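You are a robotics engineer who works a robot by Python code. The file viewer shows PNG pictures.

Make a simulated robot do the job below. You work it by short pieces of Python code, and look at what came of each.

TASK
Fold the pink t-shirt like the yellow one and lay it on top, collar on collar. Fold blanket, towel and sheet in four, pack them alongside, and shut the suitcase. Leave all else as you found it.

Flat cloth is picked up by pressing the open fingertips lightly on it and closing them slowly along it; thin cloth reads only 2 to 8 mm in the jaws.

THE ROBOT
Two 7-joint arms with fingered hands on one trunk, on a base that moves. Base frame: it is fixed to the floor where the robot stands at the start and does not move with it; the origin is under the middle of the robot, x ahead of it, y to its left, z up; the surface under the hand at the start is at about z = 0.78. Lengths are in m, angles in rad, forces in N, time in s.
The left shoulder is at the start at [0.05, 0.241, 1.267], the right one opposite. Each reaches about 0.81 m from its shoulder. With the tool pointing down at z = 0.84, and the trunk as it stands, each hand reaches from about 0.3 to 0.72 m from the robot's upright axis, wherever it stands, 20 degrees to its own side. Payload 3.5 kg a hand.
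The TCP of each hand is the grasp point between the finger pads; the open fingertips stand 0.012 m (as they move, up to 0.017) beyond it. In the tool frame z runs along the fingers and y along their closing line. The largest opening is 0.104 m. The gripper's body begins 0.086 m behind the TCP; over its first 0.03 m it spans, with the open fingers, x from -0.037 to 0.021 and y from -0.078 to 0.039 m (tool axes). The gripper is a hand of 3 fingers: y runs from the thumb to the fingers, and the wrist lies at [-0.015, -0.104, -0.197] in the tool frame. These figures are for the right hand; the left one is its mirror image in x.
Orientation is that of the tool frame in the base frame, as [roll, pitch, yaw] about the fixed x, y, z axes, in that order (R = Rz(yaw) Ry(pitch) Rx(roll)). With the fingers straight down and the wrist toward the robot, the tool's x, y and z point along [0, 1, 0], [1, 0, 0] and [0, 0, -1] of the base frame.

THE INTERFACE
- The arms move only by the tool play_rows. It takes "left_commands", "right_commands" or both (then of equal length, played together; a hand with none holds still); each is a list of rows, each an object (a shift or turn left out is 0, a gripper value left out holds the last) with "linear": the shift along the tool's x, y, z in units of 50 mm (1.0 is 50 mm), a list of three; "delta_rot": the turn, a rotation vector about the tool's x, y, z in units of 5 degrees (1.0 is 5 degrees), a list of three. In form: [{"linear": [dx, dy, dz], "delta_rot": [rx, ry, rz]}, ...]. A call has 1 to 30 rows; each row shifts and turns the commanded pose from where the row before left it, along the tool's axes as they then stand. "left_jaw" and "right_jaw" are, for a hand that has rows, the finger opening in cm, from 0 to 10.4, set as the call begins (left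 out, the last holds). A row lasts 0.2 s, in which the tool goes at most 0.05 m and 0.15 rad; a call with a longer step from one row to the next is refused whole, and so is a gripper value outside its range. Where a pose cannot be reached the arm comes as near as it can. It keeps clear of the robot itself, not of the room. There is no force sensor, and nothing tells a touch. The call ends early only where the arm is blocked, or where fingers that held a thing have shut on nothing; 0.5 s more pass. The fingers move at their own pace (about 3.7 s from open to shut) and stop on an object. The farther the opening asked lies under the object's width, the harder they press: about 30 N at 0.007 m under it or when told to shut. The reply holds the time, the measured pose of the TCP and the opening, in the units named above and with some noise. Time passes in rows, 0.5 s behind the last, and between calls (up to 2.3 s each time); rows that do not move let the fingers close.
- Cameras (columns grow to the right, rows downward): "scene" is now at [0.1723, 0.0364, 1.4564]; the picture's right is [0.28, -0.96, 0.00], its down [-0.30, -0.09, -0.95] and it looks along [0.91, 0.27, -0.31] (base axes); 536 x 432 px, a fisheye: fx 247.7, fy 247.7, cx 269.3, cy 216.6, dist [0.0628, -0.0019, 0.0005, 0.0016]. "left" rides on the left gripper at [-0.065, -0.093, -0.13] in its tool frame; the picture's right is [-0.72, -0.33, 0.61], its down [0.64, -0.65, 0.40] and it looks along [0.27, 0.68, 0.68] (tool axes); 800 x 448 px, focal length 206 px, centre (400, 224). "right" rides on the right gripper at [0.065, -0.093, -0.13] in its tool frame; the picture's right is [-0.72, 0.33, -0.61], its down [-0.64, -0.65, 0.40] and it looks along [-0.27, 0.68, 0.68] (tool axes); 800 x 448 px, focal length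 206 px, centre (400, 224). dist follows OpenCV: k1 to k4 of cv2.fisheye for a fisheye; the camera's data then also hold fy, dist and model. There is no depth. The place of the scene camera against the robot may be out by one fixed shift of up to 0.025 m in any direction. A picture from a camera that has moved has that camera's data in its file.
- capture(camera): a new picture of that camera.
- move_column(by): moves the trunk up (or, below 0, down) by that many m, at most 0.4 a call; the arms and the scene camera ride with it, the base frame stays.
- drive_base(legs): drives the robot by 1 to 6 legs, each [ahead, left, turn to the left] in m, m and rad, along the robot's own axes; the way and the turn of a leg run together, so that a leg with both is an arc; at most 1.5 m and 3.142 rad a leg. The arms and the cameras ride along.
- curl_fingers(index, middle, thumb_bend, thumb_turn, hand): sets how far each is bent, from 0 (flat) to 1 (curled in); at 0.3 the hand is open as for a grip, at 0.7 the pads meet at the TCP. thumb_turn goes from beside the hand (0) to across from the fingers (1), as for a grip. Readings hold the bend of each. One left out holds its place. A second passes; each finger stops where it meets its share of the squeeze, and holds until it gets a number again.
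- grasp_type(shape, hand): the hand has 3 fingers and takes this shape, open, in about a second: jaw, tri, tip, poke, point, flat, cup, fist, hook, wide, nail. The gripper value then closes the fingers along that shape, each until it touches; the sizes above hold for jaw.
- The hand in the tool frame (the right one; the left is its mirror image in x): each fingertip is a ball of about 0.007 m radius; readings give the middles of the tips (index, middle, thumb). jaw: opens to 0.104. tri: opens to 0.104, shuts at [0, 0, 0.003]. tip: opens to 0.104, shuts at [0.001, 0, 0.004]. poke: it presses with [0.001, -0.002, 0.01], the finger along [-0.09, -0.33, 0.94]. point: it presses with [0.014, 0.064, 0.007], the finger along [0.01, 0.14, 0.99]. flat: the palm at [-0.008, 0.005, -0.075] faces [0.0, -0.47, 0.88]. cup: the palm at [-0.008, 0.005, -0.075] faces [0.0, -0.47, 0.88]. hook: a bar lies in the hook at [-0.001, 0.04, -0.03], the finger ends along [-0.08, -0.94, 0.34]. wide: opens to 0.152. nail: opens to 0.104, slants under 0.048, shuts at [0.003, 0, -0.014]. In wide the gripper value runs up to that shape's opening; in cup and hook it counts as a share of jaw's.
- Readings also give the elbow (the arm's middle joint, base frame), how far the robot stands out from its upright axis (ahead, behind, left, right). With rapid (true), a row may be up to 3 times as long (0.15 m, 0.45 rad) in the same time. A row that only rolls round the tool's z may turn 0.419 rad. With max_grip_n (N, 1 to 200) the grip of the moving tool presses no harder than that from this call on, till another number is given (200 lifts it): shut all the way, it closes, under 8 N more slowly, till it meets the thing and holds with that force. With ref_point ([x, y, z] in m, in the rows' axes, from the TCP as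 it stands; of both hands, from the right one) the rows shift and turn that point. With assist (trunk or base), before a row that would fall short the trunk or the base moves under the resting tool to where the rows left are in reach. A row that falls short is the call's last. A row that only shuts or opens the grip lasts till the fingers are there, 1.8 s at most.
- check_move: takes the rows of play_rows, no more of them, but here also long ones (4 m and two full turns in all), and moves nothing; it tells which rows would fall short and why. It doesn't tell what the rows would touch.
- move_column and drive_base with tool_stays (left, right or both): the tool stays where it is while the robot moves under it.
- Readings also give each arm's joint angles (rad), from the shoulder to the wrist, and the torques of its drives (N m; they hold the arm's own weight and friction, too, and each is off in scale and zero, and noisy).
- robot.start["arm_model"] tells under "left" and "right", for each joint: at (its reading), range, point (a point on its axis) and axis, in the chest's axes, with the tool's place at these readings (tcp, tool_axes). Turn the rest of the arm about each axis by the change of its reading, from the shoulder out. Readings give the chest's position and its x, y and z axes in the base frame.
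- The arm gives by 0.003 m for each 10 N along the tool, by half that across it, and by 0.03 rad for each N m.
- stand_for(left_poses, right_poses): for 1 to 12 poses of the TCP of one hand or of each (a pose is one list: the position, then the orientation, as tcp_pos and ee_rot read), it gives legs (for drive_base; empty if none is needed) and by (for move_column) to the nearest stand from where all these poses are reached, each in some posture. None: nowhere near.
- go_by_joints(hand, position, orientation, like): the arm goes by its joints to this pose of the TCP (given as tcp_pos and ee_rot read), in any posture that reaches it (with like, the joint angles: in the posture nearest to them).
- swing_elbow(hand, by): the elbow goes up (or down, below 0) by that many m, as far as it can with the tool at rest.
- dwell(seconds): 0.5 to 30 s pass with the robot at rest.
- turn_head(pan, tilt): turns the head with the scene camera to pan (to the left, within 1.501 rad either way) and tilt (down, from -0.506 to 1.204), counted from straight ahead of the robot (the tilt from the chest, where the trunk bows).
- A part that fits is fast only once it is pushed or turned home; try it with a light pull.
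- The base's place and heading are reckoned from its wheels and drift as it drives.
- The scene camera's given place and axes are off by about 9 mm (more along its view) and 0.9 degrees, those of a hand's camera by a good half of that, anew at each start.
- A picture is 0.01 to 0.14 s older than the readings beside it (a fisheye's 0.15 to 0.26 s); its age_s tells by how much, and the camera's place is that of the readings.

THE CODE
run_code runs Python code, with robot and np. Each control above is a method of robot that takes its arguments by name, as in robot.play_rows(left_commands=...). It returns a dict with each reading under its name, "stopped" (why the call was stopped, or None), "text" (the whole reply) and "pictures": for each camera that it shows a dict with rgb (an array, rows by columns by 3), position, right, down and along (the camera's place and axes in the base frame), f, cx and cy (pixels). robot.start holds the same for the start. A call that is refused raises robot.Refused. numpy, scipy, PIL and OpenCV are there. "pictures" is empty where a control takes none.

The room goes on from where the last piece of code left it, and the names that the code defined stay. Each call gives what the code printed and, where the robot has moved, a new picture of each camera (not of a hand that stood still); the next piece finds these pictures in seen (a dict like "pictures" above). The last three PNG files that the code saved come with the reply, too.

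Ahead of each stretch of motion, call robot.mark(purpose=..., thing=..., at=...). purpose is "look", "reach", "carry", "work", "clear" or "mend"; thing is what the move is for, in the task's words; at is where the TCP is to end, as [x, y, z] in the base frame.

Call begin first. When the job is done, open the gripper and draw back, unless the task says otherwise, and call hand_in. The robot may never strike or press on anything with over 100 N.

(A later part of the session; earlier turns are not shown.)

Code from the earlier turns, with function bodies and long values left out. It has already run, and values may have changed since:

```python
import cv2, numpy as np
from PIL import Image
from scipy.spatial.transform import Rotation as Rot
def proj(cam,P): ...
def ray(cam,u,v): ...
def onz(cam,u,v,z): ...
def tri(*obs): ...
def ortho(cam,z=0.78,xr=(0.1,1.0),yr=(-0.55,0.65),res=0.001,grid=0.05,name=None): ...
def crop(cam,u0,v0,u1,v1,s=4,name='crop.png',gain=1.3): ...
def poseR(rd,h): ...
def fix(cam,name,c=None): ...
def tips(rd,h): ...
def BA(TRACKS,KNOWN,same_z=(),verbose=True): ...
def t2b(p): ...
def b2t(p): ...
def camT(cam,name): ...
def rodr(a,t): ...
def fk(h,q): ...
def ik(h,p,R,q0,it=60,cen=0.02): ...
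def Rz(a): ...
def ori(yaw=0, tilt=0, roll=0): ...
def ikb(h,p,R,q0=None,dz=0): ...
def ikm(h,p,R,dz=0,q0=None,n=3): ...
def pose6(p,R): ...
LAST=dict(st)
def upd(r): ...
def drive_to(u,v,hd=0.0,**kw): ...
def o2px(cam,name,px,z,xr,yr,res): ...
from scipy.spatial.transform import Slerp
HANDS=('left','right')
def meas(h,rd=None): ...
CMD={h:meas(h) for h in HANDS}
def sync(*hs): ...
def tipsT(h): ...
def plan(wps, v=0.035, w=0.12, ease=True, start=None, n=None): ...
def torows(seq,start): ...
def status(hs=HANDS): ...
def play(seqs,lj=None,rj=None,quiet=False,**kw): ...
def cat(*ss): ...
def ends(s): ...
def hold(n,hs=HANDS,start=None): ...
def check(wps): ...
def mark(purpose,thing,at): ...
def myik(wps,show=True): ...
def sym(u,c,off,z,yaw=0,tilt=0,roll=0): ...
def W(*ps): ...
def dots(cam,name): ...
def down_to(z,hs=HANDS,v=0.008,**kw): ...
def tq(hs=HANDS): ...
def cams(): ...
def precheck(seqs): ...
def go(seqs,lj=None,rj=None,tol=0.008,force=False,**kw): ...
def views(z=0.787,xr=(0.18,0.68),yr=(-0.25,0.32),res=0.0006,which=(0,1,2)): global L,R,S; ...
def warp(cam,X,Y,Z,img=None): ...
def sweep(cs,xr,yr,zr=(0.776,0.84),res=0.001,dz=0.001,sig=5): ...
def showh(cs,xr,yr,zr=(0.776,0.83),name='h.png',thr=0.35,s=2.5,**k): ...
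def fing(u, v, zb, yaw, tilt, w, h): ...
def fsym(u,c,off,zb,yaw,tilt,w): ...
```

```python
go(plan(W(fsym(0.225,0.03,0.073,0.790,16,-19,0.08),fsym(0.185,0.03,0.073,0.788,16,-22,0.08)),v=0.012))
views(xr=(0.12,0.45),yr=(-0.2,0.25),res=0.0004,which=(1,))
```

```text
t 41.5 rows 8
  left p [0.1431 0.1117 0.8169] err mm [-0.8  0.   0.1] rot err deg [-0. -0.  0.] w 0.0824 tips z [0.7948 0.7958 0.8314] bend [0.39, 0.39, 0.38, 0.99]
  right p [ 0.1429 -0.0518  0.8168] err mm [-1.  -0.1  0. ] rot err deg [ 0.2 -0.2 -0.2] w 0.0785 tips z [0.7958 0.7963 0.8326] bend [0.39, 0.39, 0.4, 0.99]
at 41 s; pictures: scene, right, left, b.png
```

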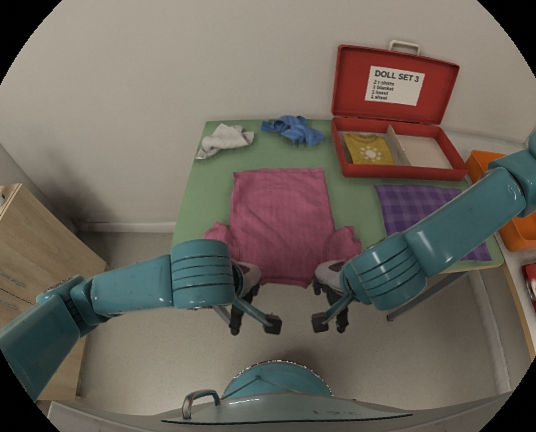

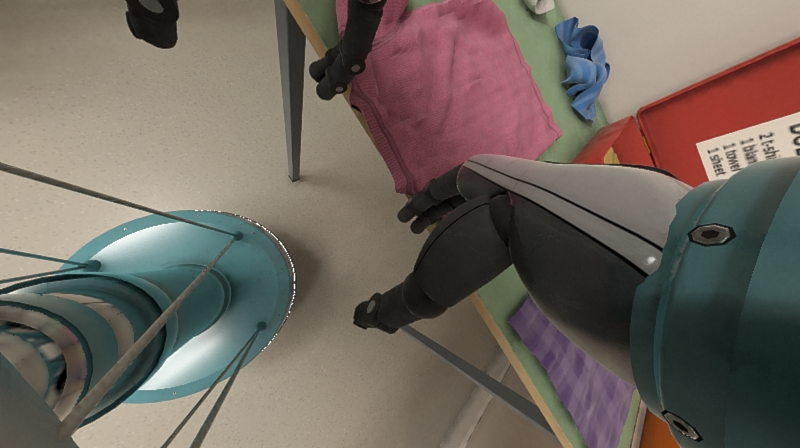

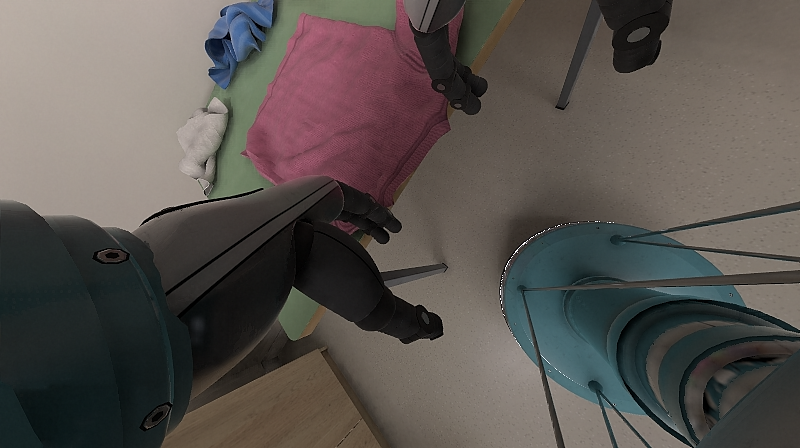

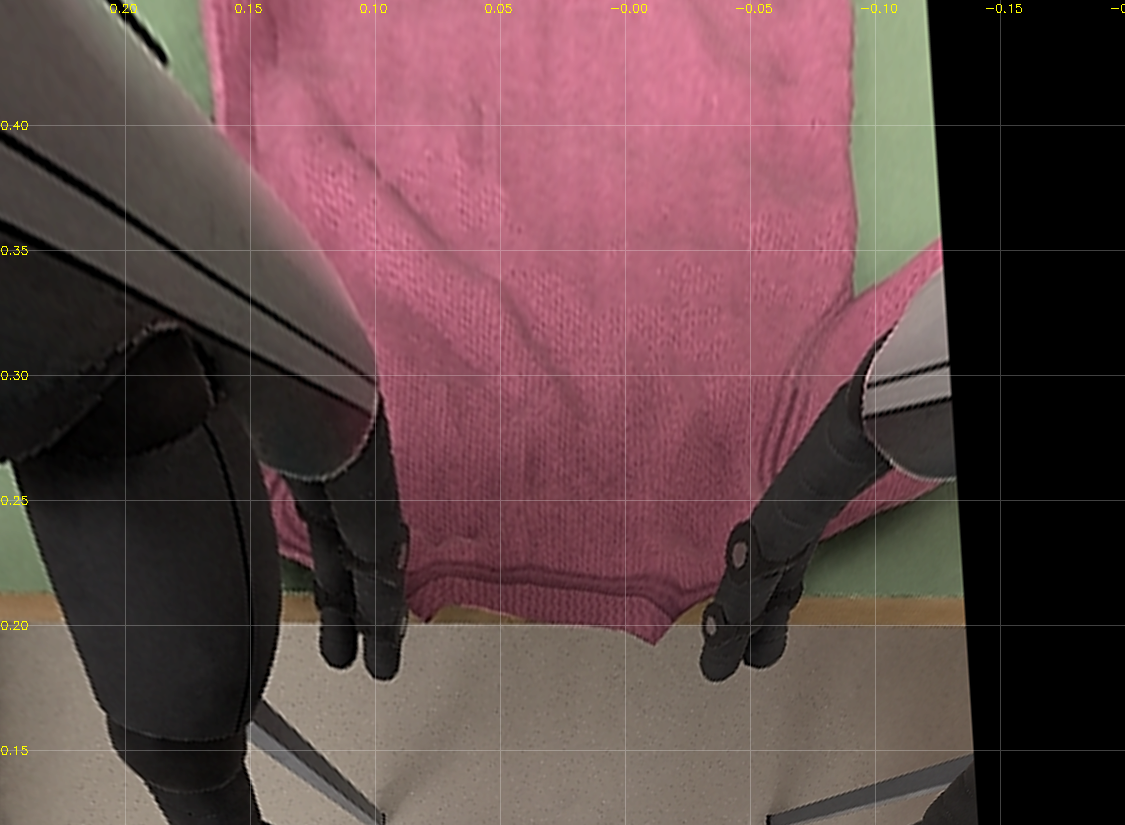

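```python
mark('clear','pink t-shirt',[0.30,0.03,0.93])
go(plan(W(sym(0.15,0.03,0.09,0.855,16,-22),sym(0.30,0.03,0.19,0.93,20,-8)),v=0.035),lj=4,rj=4)
views(xr=(0.15,0.62),yr=(-0.22,0.28),res=0.0005)
```

```text
t 43.7 rows 9
  left p [0.2998 0.2204 0.9302] err mm [-0.2  0.4  0.2] rot err deg [-0. -0. -0.] w 0.0392 tips z [0.9218 0.9231 0.9312] bend [0.55, 0.55, 0.55, 1.0]
  right p [ 0.2997 -0.1603  0.9305] err mm [-0.3 -0.3  0.5] rot err deg [0.1 0.1 0. ] w 0.0389 tips z [0.9231 0.9224 0.9312] bend [0.55, 0.54, 0.55, 1.0]
at 44 s; pictures: scene, right, left, a.png, b.png, c.png
```

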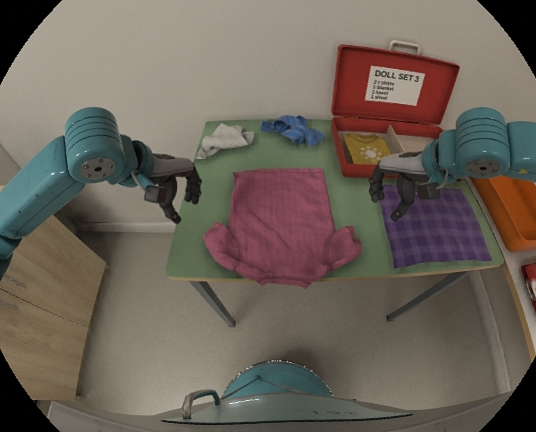

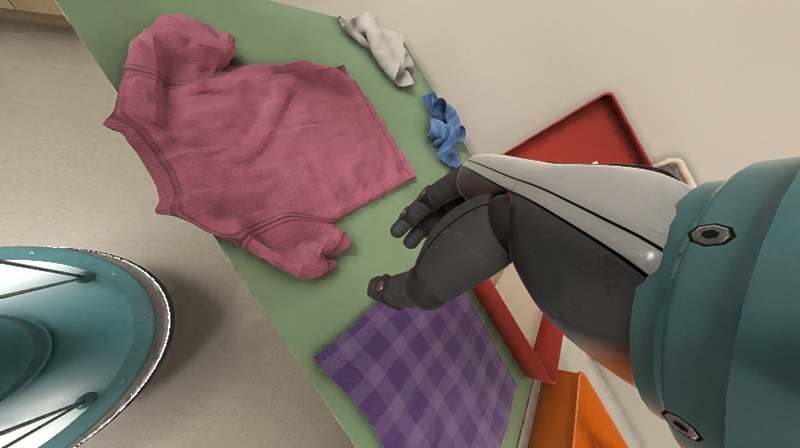

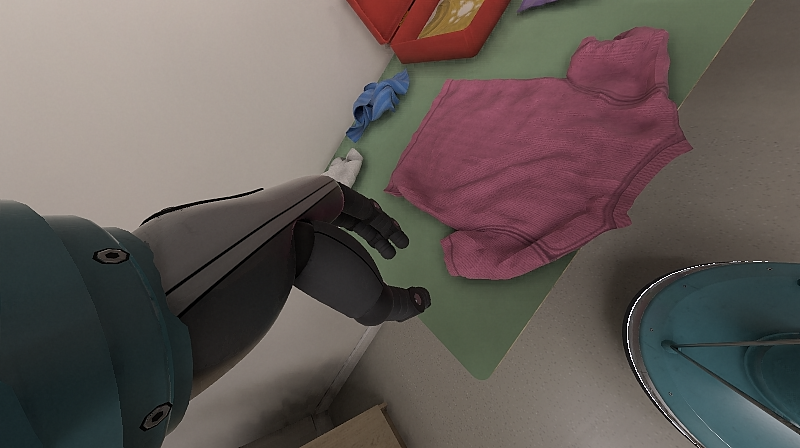

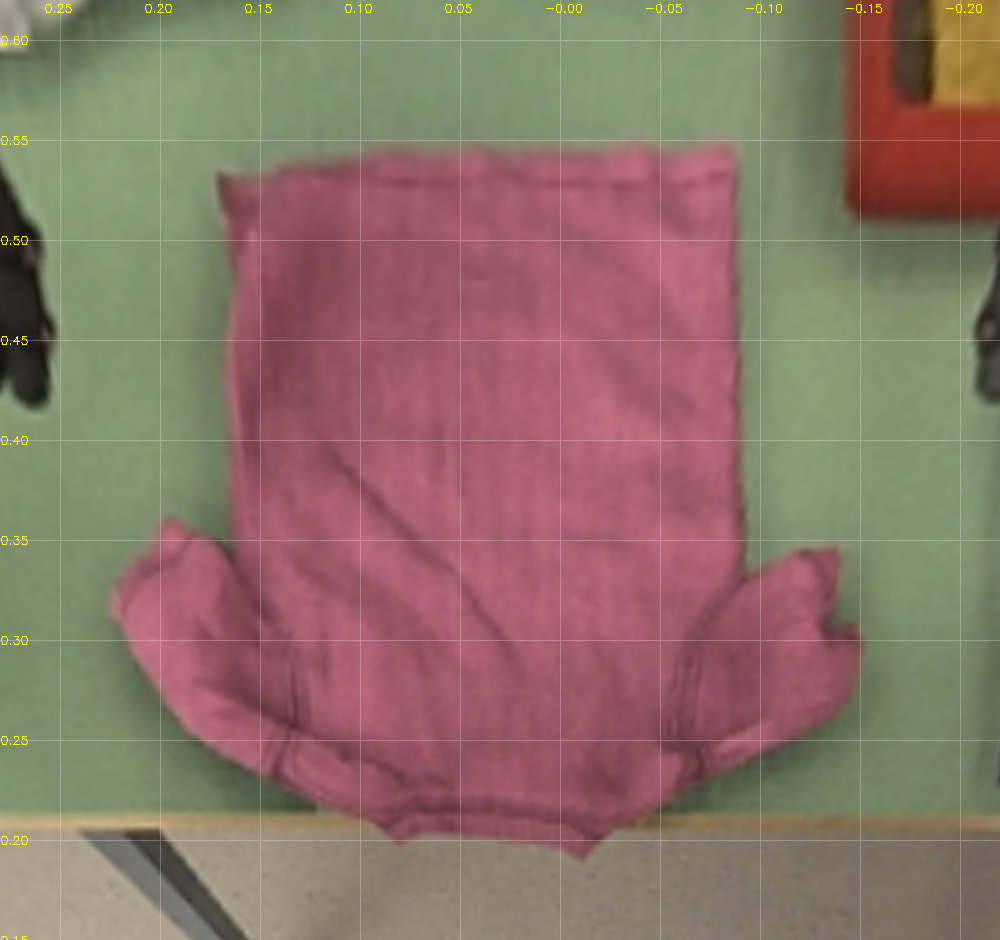

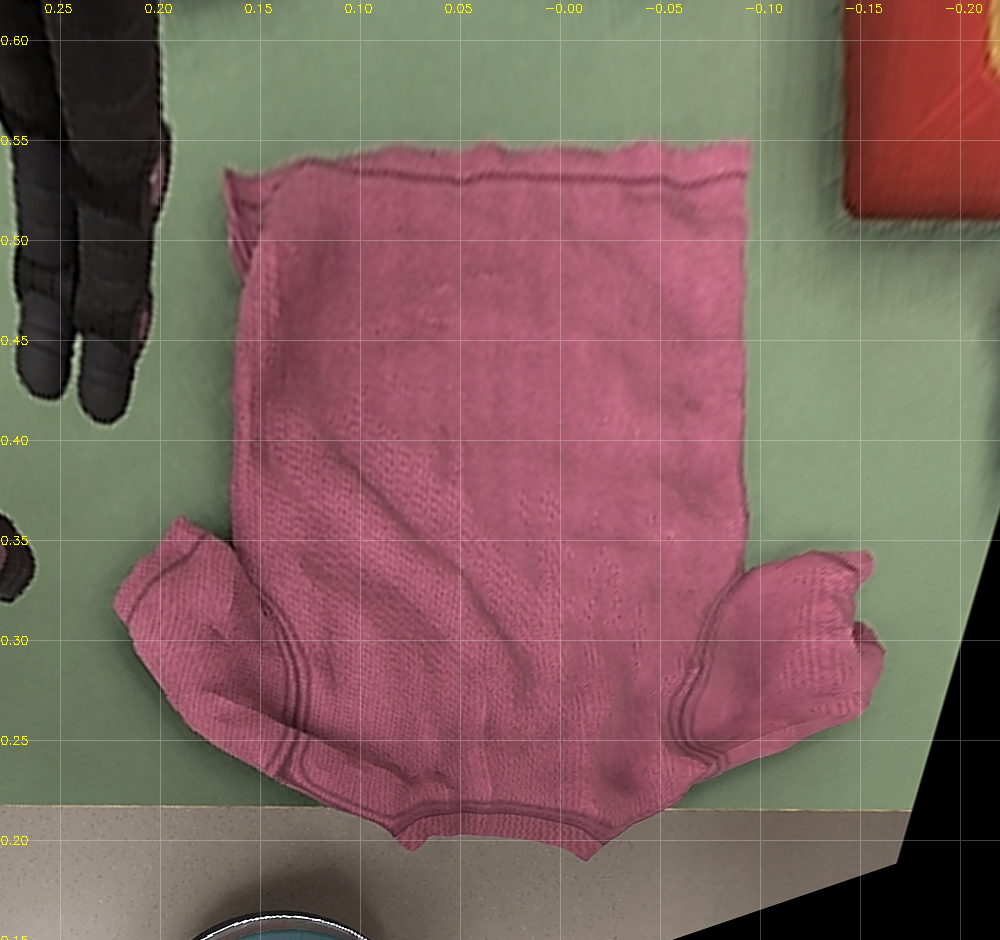

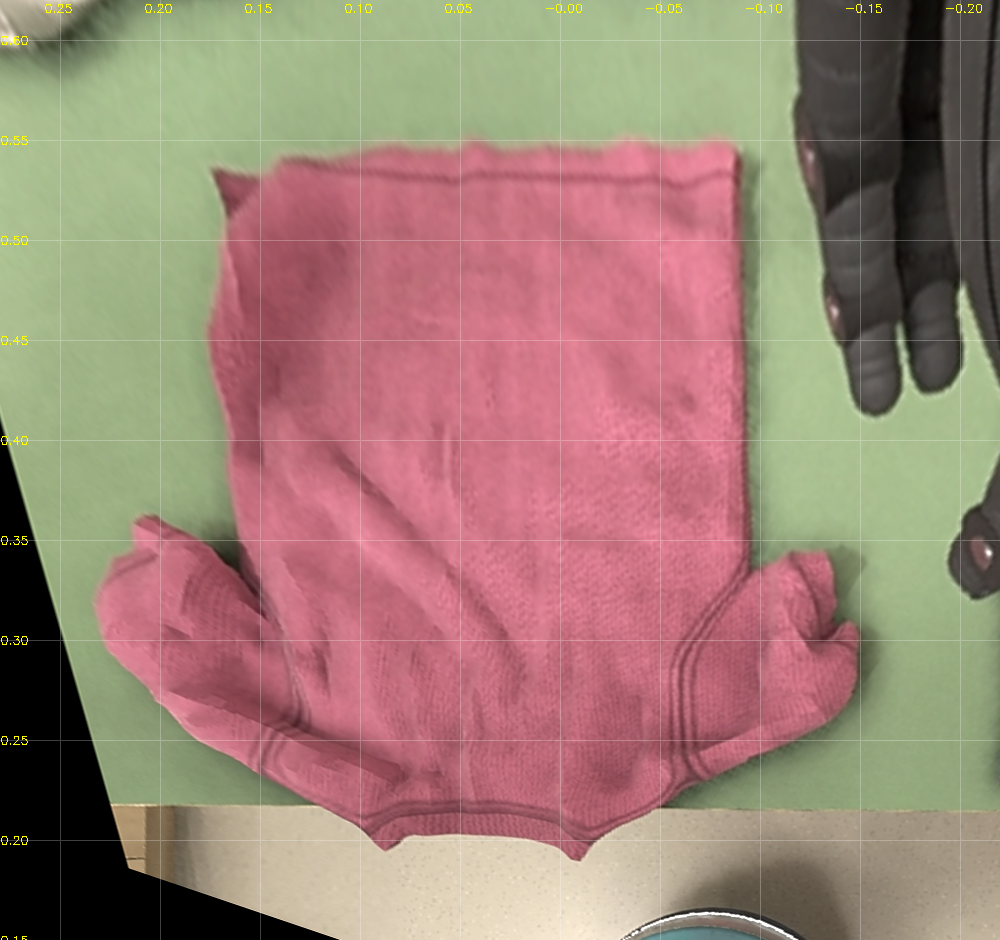

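```python
def arc(p0,p1,h,R0,R1,n=6):
    out=[]; sl=Slerp([0,1],Rot.from_matrix([R0,R1])); p0=np.array(p0,float);p1=np.array(p1,float)
    for t in np.linspace(0,1,n+1)[1:]:
        f=(1-np.cos(np.pi*t))/2; f=0.75*f+0.25*t
        out.append((p0+(p1-p0)*f+[0,0,h*np.sin(np.pi*t)],sl(t).as_matrix()))
    return out
Rr=ori(-25); Rl=ori(-62)
wp={'right':[([0.52,-0.10,0.88],Rr),([0.538,-0.083,0.7905],Rr)]+arc([0.525,-0.077,0.7905],[0.525,0.018,0.807],0.035,Rr,Rr),
    'left':[([0.27,-0.06,0.88],ori(-50)),([0.285,-0.138,0.7905],Rl)]+arc([0.277,-0.122,0.7905],[0.277,0.04,0.807],0.06,Rl,Rl)}
o=myik(wp); check(wp)
```

```text
right [ 0.52 -0.1   0.88] e 0.000 mg 0.59 [ 1.76  0.24 -1.98  1.09 -2.04  1.11 -1.62] elbow [ 0.22 -0.24  1.16]
right [ 0.538 -0.083  0.79 ] e 0.000 mg 0.42 [ 1.53  0.02 -1.99  0.63 -2.05  0.93 -1.73] elbow [ 0.21 -0.18  1.09]
right [ 0.525 -0.068  0.81 ] e 0.000 mg 0.47 [ 1.6   0.06 -2.01  0.81 -2.07  1.01 -1.62] elbow [ 0.21 -0.19  1.11]
right [ 0.525 -0.051  0.825] e 0.000 mg 0.43 [ 1.62  0.03 -1.99  0.81 -2.05  1.04 -1.63] elbow [ 0.21 -0.18  1.12]
right [ 0.525 -0.03   0.834] e 0.000 mg 0.37 [ 1.62 -0.03 -1.98  0.74 -2.04  1.07 -1.65] elbow [ 0.21 -0.16  1.12]
right [ 0.525 -0.008  0.833] e 0.000 mg 0.29 [ 1.57 -0.11 -1.87  0.63 -2.11  1.1  -1.7 ] elbow [ 0.21 -0.14  1.11]
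right [0.525 0.009 0.823] e 0.000 mg 0.19 [ 1.49 -0.21 -1.75  0.44 -2.21  1.08 -1.78] elbow [ 0.2  -0.11  1.09]
right [0.525 0.018 0.807] e 0.003 mg 0.06 [ 1.43 -0.34 -1.69  0.19 -2.25  1.   -1.88] elbow [ 0.18 -0.07  1.08]
left [ 0.27 -0.06  0.88] e 0.000 mg 0.55 [ 1.22  0.15 -1.34  1.82  0.7  -1.3   0.68] elbow [0.18 0.3  1.02]
left [ 0.285 -0.138  0.79 ] e 0.000 mg 0.31 [ 1.16 -0.09 -1.46  1.29  0.77 -0.94  0.34] elbow [0.17 0.23 1.01]
left [ 0.277 -0.107  0.822] e 0.000 mg 0.43 [ 1.19  0.03 -1.43  1.51  0.78 -1.04  0.4 ] elbow [0.18 0.26 1.01]
left [ 0.277 -0.078  0.847] e 0.000 mg 0.52 [ 1.22  0.12 -1.4   1.65  0.83 -1.1   0.41] elbow [0.18 0.29 1.02]
left [ 0.277 -0.041  0.859] e 0.000 mg 0.64 [ 1.23  0.24 -1.38  1.77  0.86 -1.12  0.4 ] elbow [0.18 0.33 1.03]
left [ 0.277 -0.004  0.854] e 0.000 mg 0.65 [ 1.22  0.36 -1.37  1.86  0.89 -1.1   0.37] elbow [0.17 0.37 1.03]
left [0.277 0.025 0.835] e 0.000 mg 0.62 [ 1.18  0.45 -1.38  1.89  0.88 -1.04  0.33] elbow [0.16 0.39 1.02]
left [0.277 0.04  0.807] e 0.000 mg 0.65 [ 1.13  0.49 -1.4   1.87  0.86 -0.97  0.29] elbow [0.15 0.4  1.01]
right hand would fall short: row 8 (row 8: the arm is stretched; short by 0.005 m and 0.0 rad; the last pose is in reach with the trunk moved by -0.1 m; with assist the robot looks for a place from which the rows are in reach)
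left fingertips at the last pose, as now bent (base frame): [[0.255, 0.126, 0.803], [0.266, 0.139, 0.803], [0.216, 0.165, 0.804]]
right fingertips at the last pose, as now bent (base frame): [[0.501, 0.232, 0.803], [0.5, 0.215, 0.803], [0.445, 0.227, 0.804]]
at 44 s; pictures: scene
```

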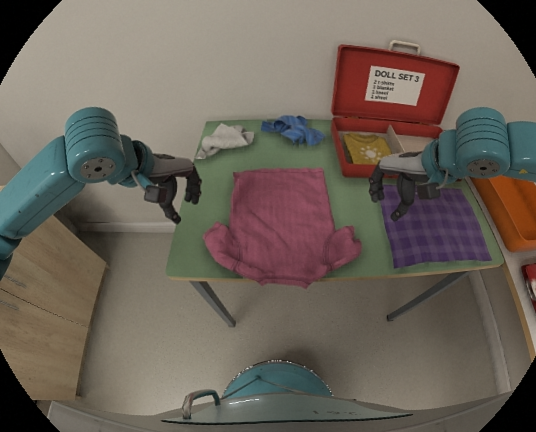

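```python
Rr=ori(-22); Rl=ori(-62)
wp={'right':[([0.52,-0.10,0.88],Rr),([0.538,-0.083,0.7905],Rr)]+arc([0.525,-0.077,0.7905],[0.525,0.018,0.807],0.035,Rr,ori(15,10)),
    'left':[([0.27,-0.06,0.88],ori(-50)),([0.285,-0.138,0.7905],Rl)]+arc([0.277,-0.122,0.7905],[0.277,0.04,0.807],0.06,Rl,ori(-75,10))}
check(wp)
mark('reach','pink t-shirt, right hem corner and sleeve',[0.538,-0.083,0.79])
s=plan({'right':[([0.44,-0.14,0.92],ori(-5)),([0.53,-0.09,0.87],Rr),([0.538,-0.083,0.825],Rr)],'left':[([0.28,0.06,0.92],ori(-42,-3)),([0.28,-0.10,0.88],Rl),([0.285,-0.138,0.835],Rl)]})
go(s,lj=5,rj=3.2)
views(xr=(0.2,0.6),yr=(-0.22,0.1),res=0.0005,which=(1,2)); print(tipsT('left'),tipsT('right'))
```

```text
every row is in reach
left fingertips at the last pose, as now bent (base frame): [[0.25, 0.123, 0.808], [0.263, 0.133, 0.808], [0.221, 0.169, 0.799]]
right fingertips at the last pose, as now bent (base frame): [[0.491, 0.248, 0.808], [0.502, 0.235, 0.808], [0.452, 0.21, 0.799]]
t 46.9 rows 14
  right p [ 0.5373 -0.0836  0.825 ] err mm [-0.7 -0.6  0. ] rot err deg [-0.3  0.  -0. ] w 0.0324 tips z [0.821  0.8211 0.8218] bend [0.58, 0.58, 0.58, 1.0]
  left p [ 0.2846 -0.1378  0.8353] err mm [-0.4  0.2  0.3] rot err deg [ 0.1 -0.1  0.3] w 0.0493 tips z [0.831  0.8314 0.8324] bend [0.51, 0.51, 0.52, 1.0]
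[[ 0.2945037  -0.16832483  0.83103809]
 [ 0.30971385 -0.16071691  0.83137129]
 [ 0.26885512 -0.10899967  0.83235165]] [[ 0.56000319 -0.08693923  0.82100857]
 [ 0.55416847 -0.10162254  0.82108773]
 [ 0.5160083  -0.07409218  0.82175894]]
at 47 s; pictures: scene, right, left, b.png, c.png
```

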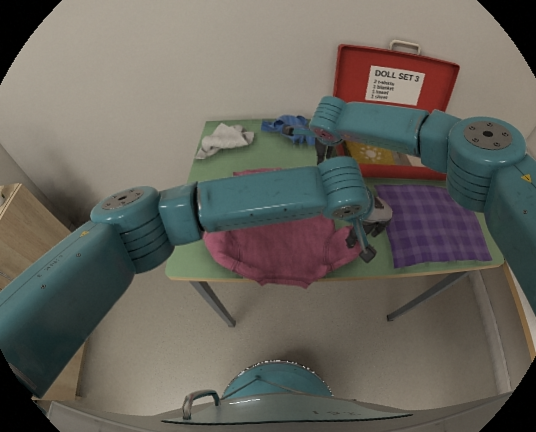

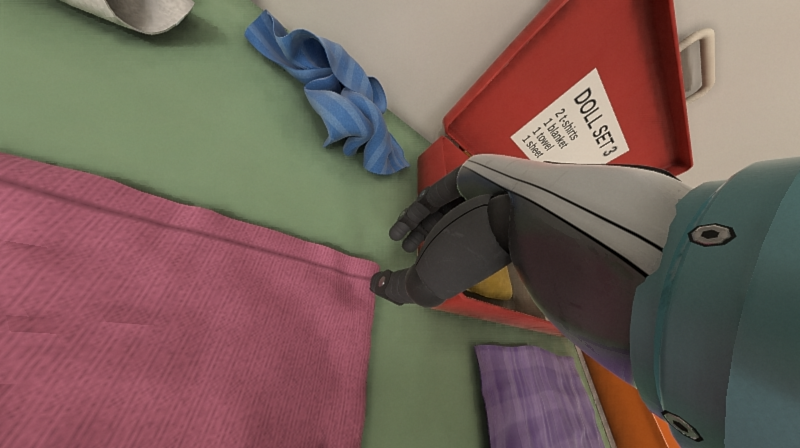

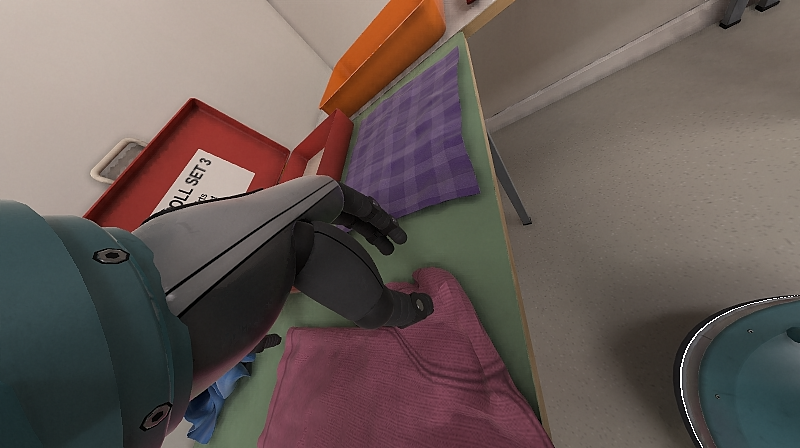

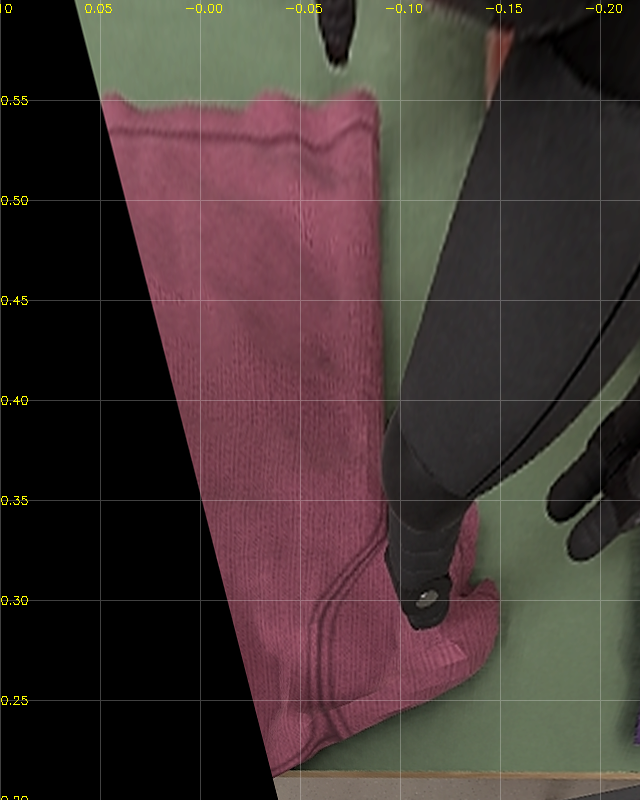

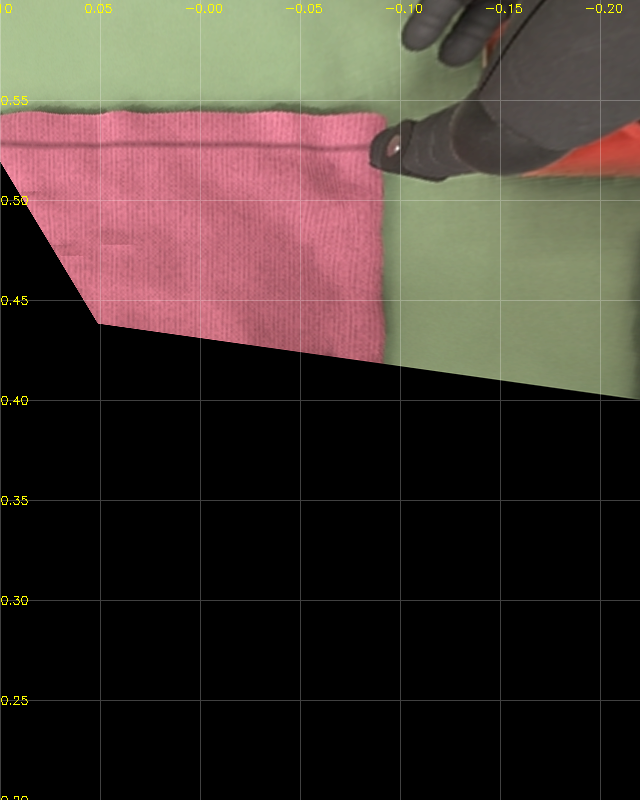

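```python
def pinch(hs,keep=1.0,extra=2,tol=0.02,**kw):
    # close along the cloth; keep=1: thumb stays, 0: centre stays, -1: fingers stay
    seq={}; ns={h:max(2,int(round(LAST[h+'_grip_width']/0.0056))) for h in hs}; N=max(ns.values())+extra
    for h in hs:
        p,R=CMD[h]; d=-R[:,1].copy(); d[2]=0; k=keep[h] if isinstance(keep,dict) else keep
        d=d/np.linalg.norm(d)*LAST[h+'_grip_width']/2*k
        seq[h]=[(p+d*min(1,(i+1)/ns[h]),R) for i in range(N)]
    return go(seq,lj=0,rj=0,tol=tol,**kw)
def closeups(hs=HANDS,name='a.png'):
    ims=[]
    for h in hs:
        c=robot.capture(camera=h)['pictures'][h]; u0=310 if h=='left' else 290
        im=cv2.resize(c['rgb'][170:390,u0:u0+200],None,fx=3,fy=3,interpolation=cv2.INTER_CUBIC); ims.append(np.clip(im*(1.7 if h=='left' else 1.3),0,255).astype(np.uint8))
    Image.fromarray(np.hstack(ims)).save(name)
go(plan({'right':[([0.538,-0.080,0.805],Rr),([0.538,-0.080,0.791],Rr)],'left':[([0.287,-0.143,0.81],Rl),([0.287,-0.143,0.791],Rl)]},v=0.012))
pinch(HANDS,keep=0.8); closeups()
```

```text
t 48.4 rows 6
  right p [ 0.5372 -0.0806  0.7927] err mm [-0.8 -0.6  1.7] rot err deg [-0.3  0.  -0. ] w 0.0324 tips z [0.7887 0.7888 0.7895] bend [0.58, 0.58, 0.58, 1.0]
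  left p [ 0.2865 -0.1432  0.7928] err mm [-0.5 -0.2  1.8] rot err deg [0.  0.  0.3] w 0.0497 tips z [0.7886 0.7889 0.7898] bend [0.51, 0.51, 0.52, 1.0]
t 51.1 rows 11
  left p [ 0.2774 -0.1256  0.7936] err mm [-0.3 -0.2  2.6] rot err deg [ 0.1 -0.1  0.3] w 0.0 tips z [0.7897 0.7893 0.7897] bend [0.7, 0.71, 0.7, 1.0]
  right p [ 0.5248 -0.0752  0.7929] err mm [-1.2 -0.1  1.9] rot err deg [-0.2 -0.  -0. ] w 0.0 tips z [0.7908 0.7873 0.7903] bend [0.71, 0.71, 0.7, 1.0]
at 51 s; pictures: scene, right, left, a.png
```

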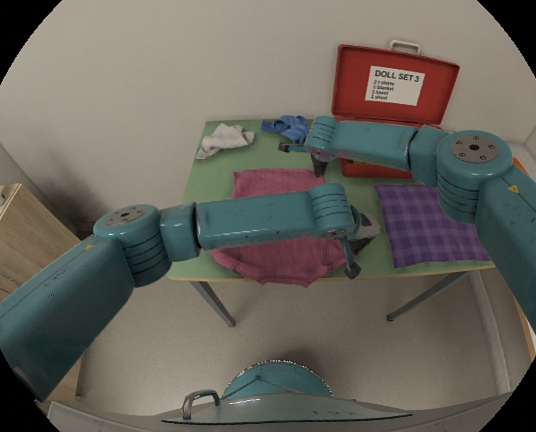

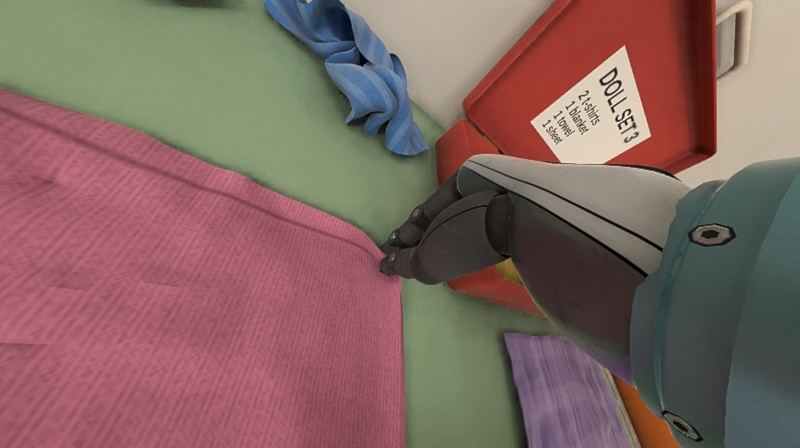

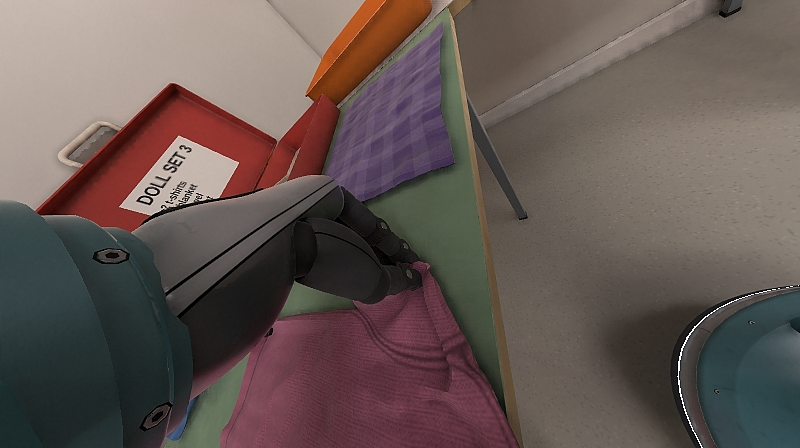

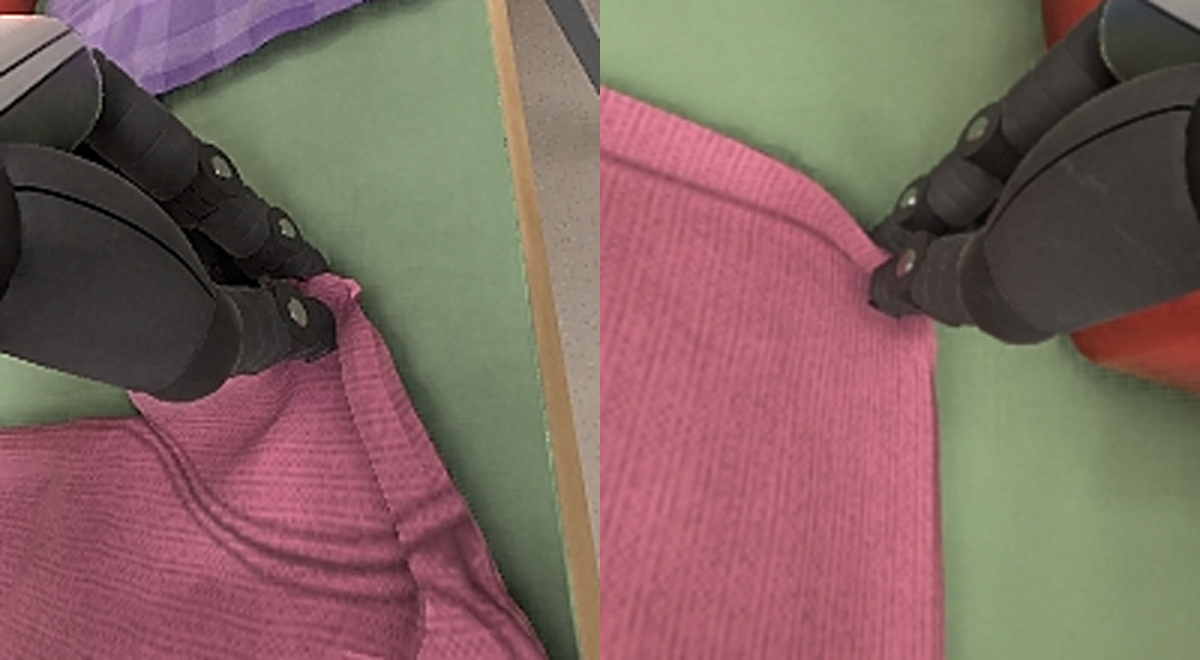

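```python
mark('work','pink t-shirt, fold right side',[0.525,0.016,0.807])
wp={'right':arc(CMD['right'][0],[0.525,0.016,0.808],0.038,Rr,ori(15,10)),'left':arc(CMD['left'][0],[0.277,0.038,0.810],0.065,Rl,ori(-75,10))}
go(plan(wp,v=0.016))
views(xr=(0.15,0.6),yr=(-0.15,0.25),res=0.0005,which=(1,2))
```

```text
t 54.9 rows 17
  right p [0.5236 0.016  0.8085] err mm [-1.4  0.   0.5] rot err deg [-0.1 -0.2  0. ] w 0.0 tips z [0.8063 0.8039 0.8046] bend [0.71, 0.71, 0.7, 1.0]
  left p [0.2763 0.0383 0.8101] err mm [-0.7  0.3  0.1] rot err deg [0.2 0.2 0.2] w 0.0 tips z [0.8072 0.806  0.8038] bend [0.69, 0.71, 0.7, 1.0]
at 55 s; pictures: scene, right, left, b.png, c.png
```

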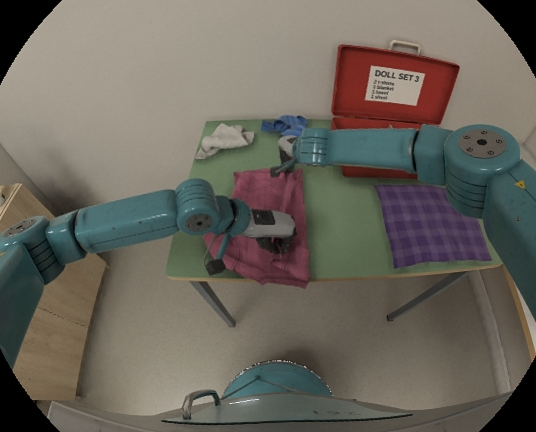

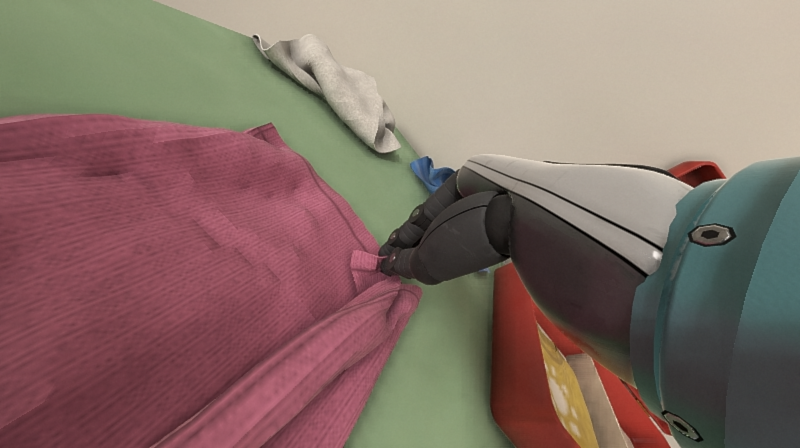

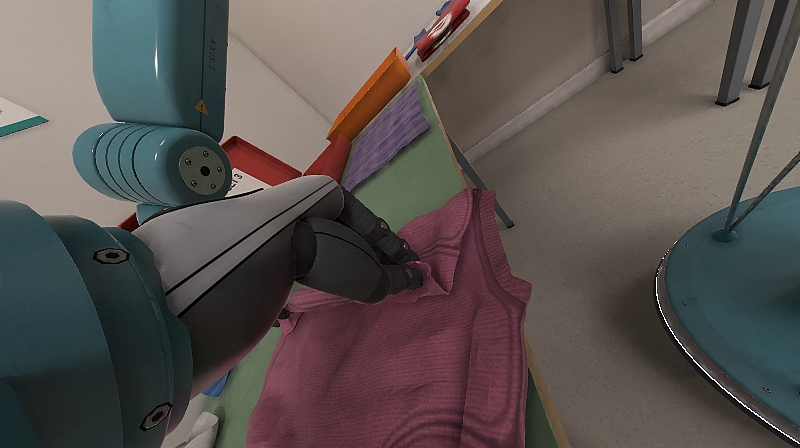

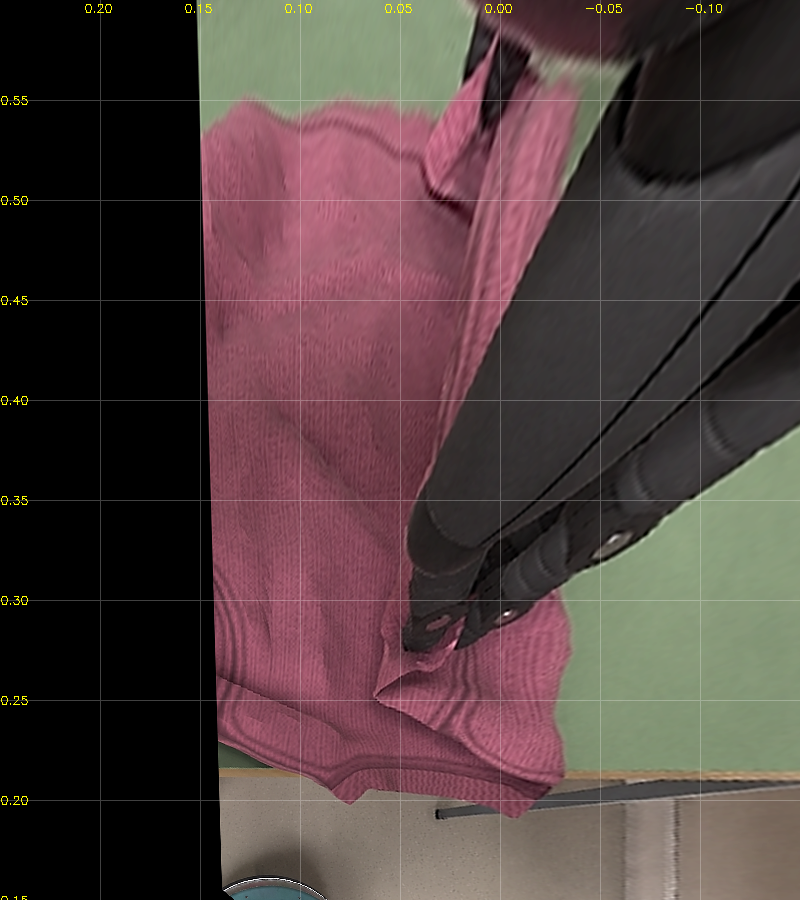

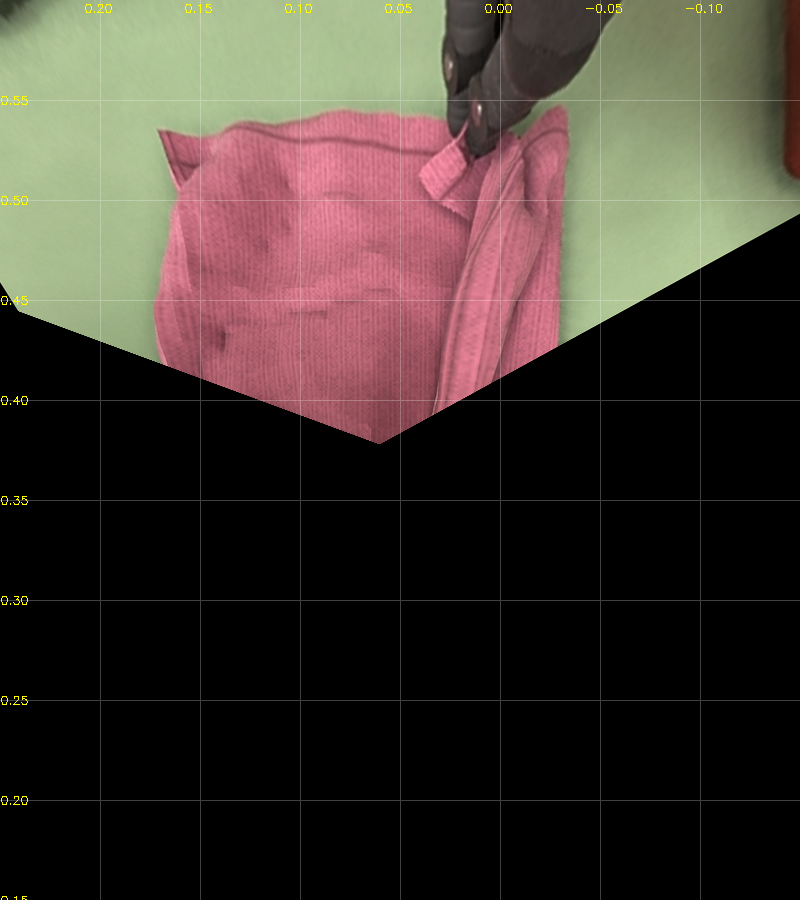

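```python
mark('clear','pink t-shirt',[0.52,0.02,0.85])
s=hold(4); go(s,lj=4,rj=2.5)
go(plan({'right':[([0.52,0.02,0.85],ori(15,10))],'left':[([0.277,0.04,0.84],ori(-75,0))]},v=0.015))
views(xr=(0.15,0.6),yr=(-0.15,0.25),res=0.0005,which=(1,2))
```

```text
t 56.5 rows 4
  left p [0.2763 0.0382 0.8104] err mm [-0.7  0.2  0.4] rot err deg [0.2 0.2 0.3] w 0.0414 tips z [0.8109 0.8108 0.8026] bend [0.55, 0.54, 0.54, 1.0]
  right p [0.5238 0.0157 0.8085] err mm [-1.2 -0.3  0.5] rot err deg [-0.1 -0.2  0. ] w 0.0256 tips z [0.8074 0.8083 0.8019] bend [0.6, 0.6, 0.6, 1.0]
t 57.9 rows 5
  right p [0.519  0.0199 0.8505] err mm [-1.  -0.1  0.5] rot err deg [-0.1 -0.2  0. ] w 0.0256 tips z [0.8494 0.8503 0.8439] bend [0.6, 0.6, 0.6, 1.0]
  left p [0.2764 0.0403 0.8407] err mm [-0.6  0.3  0.7] rot err deg [-0.1  0.1  0. ] w 0.0414 tips z [0.8366 0.8365 0.8374] bend [0.55, 0.54, 0.54, 1.0]
at 58 s; pictures: scene, right, left, b.png, c.png
```

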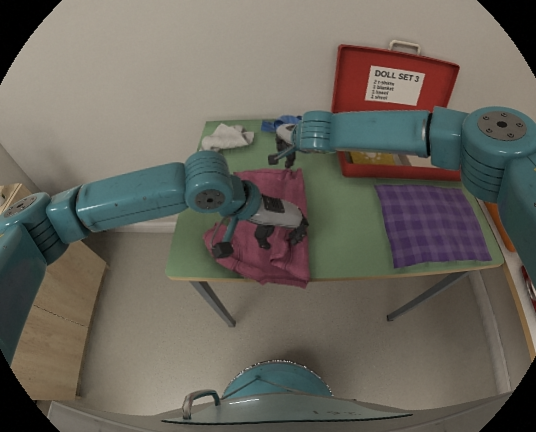

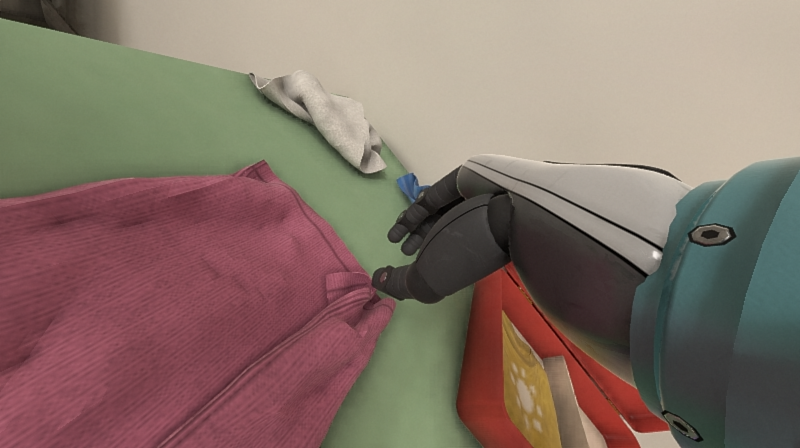

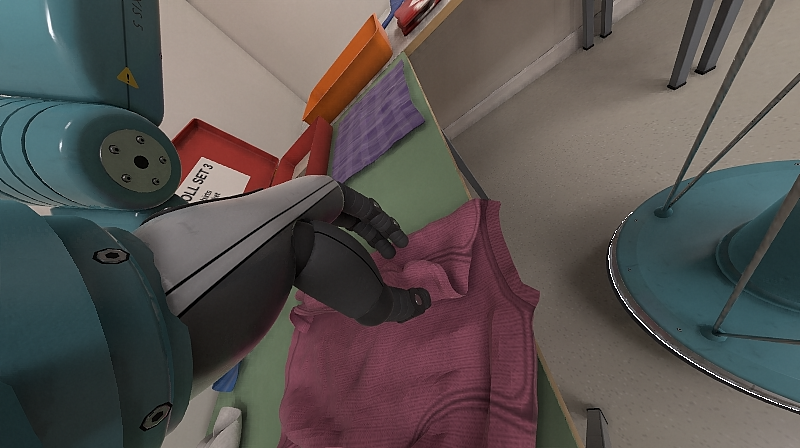

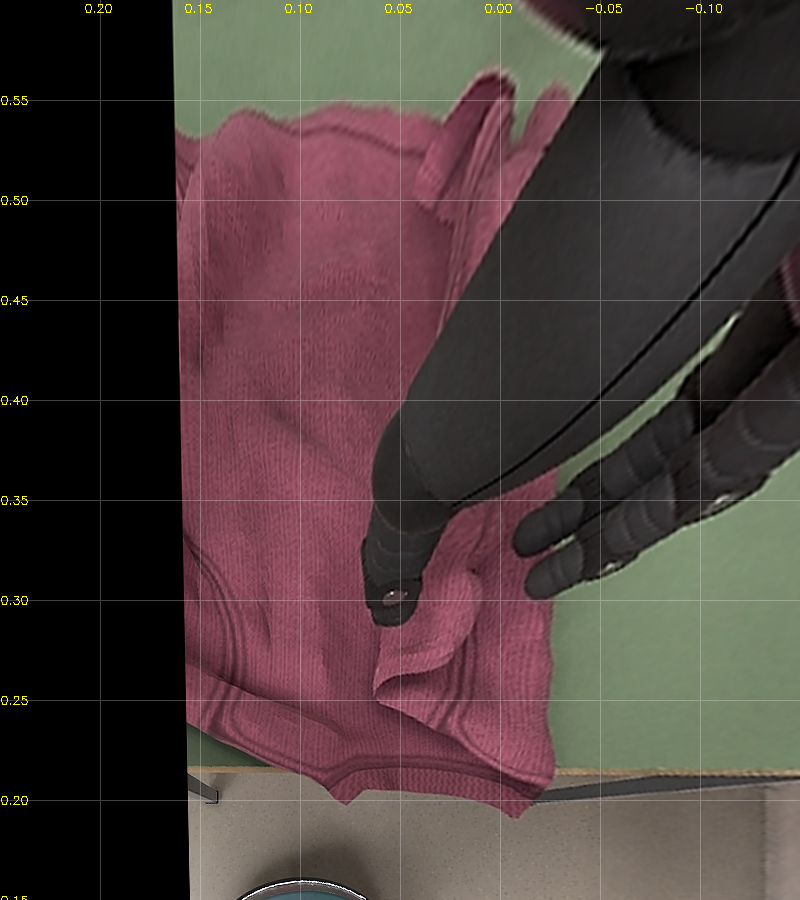

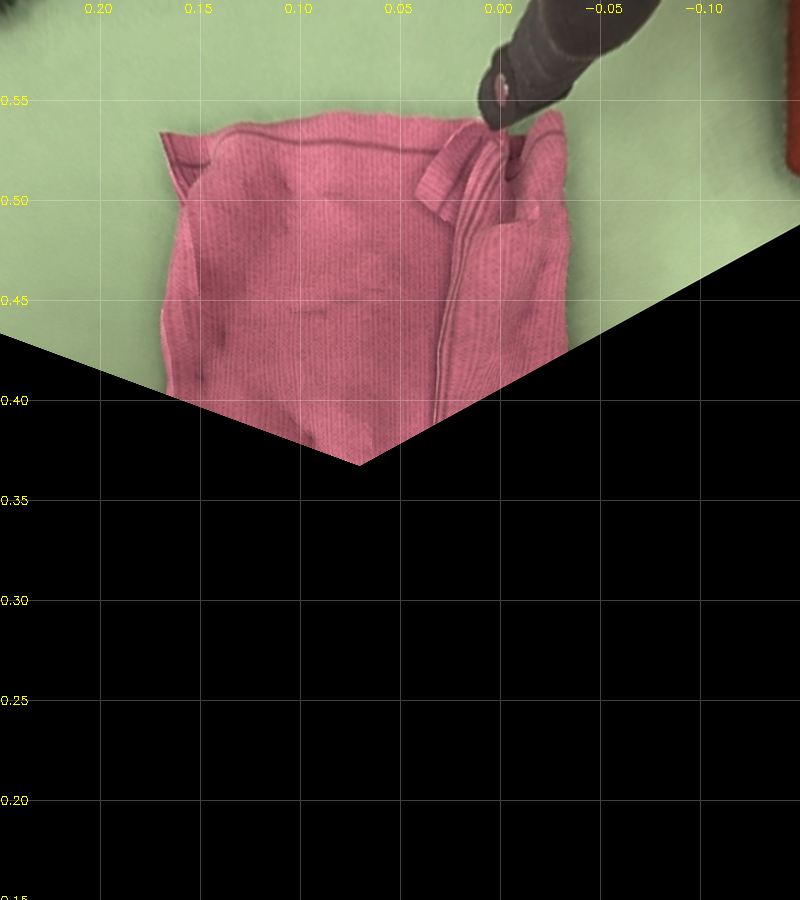

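```python
mark('work','pink t-shirt, smooth right sleeve',[0.29,0.14,0.83])
w=0.06
wp={'left':[fing(0.292,-0.008,0.815,-80,-15,w,'left'),fing(0.292,-0.002,0.797,-82,-18,w,'left'),fing(0.292,0.05,0.797,-82,-18,w,'left'),fing(0.292,0.10,0.797,-82,-18,w,'left'),fing(0.292,0.115,0.83,-80,-15,w,'left')]}
go(plan(wp,v=0.014),lj=6)
views(xr=(0.15,0.6),yr=(-0.15,0.25),res=0.0005,which=(0,1))
```

```text
t 61.5 rows 16
  left p [0.2825 0.1487 0.8513] err mm [-0.6  0.1  0.4] rot err deg [-0.  -0.  -0.1] w 0.0583 tips z [0.8374 0.8383 0.8583] bend [0.47, 0.47, 0.49, 1.0]
at 61 s; pictures: scene, left, a.png, b.png
```

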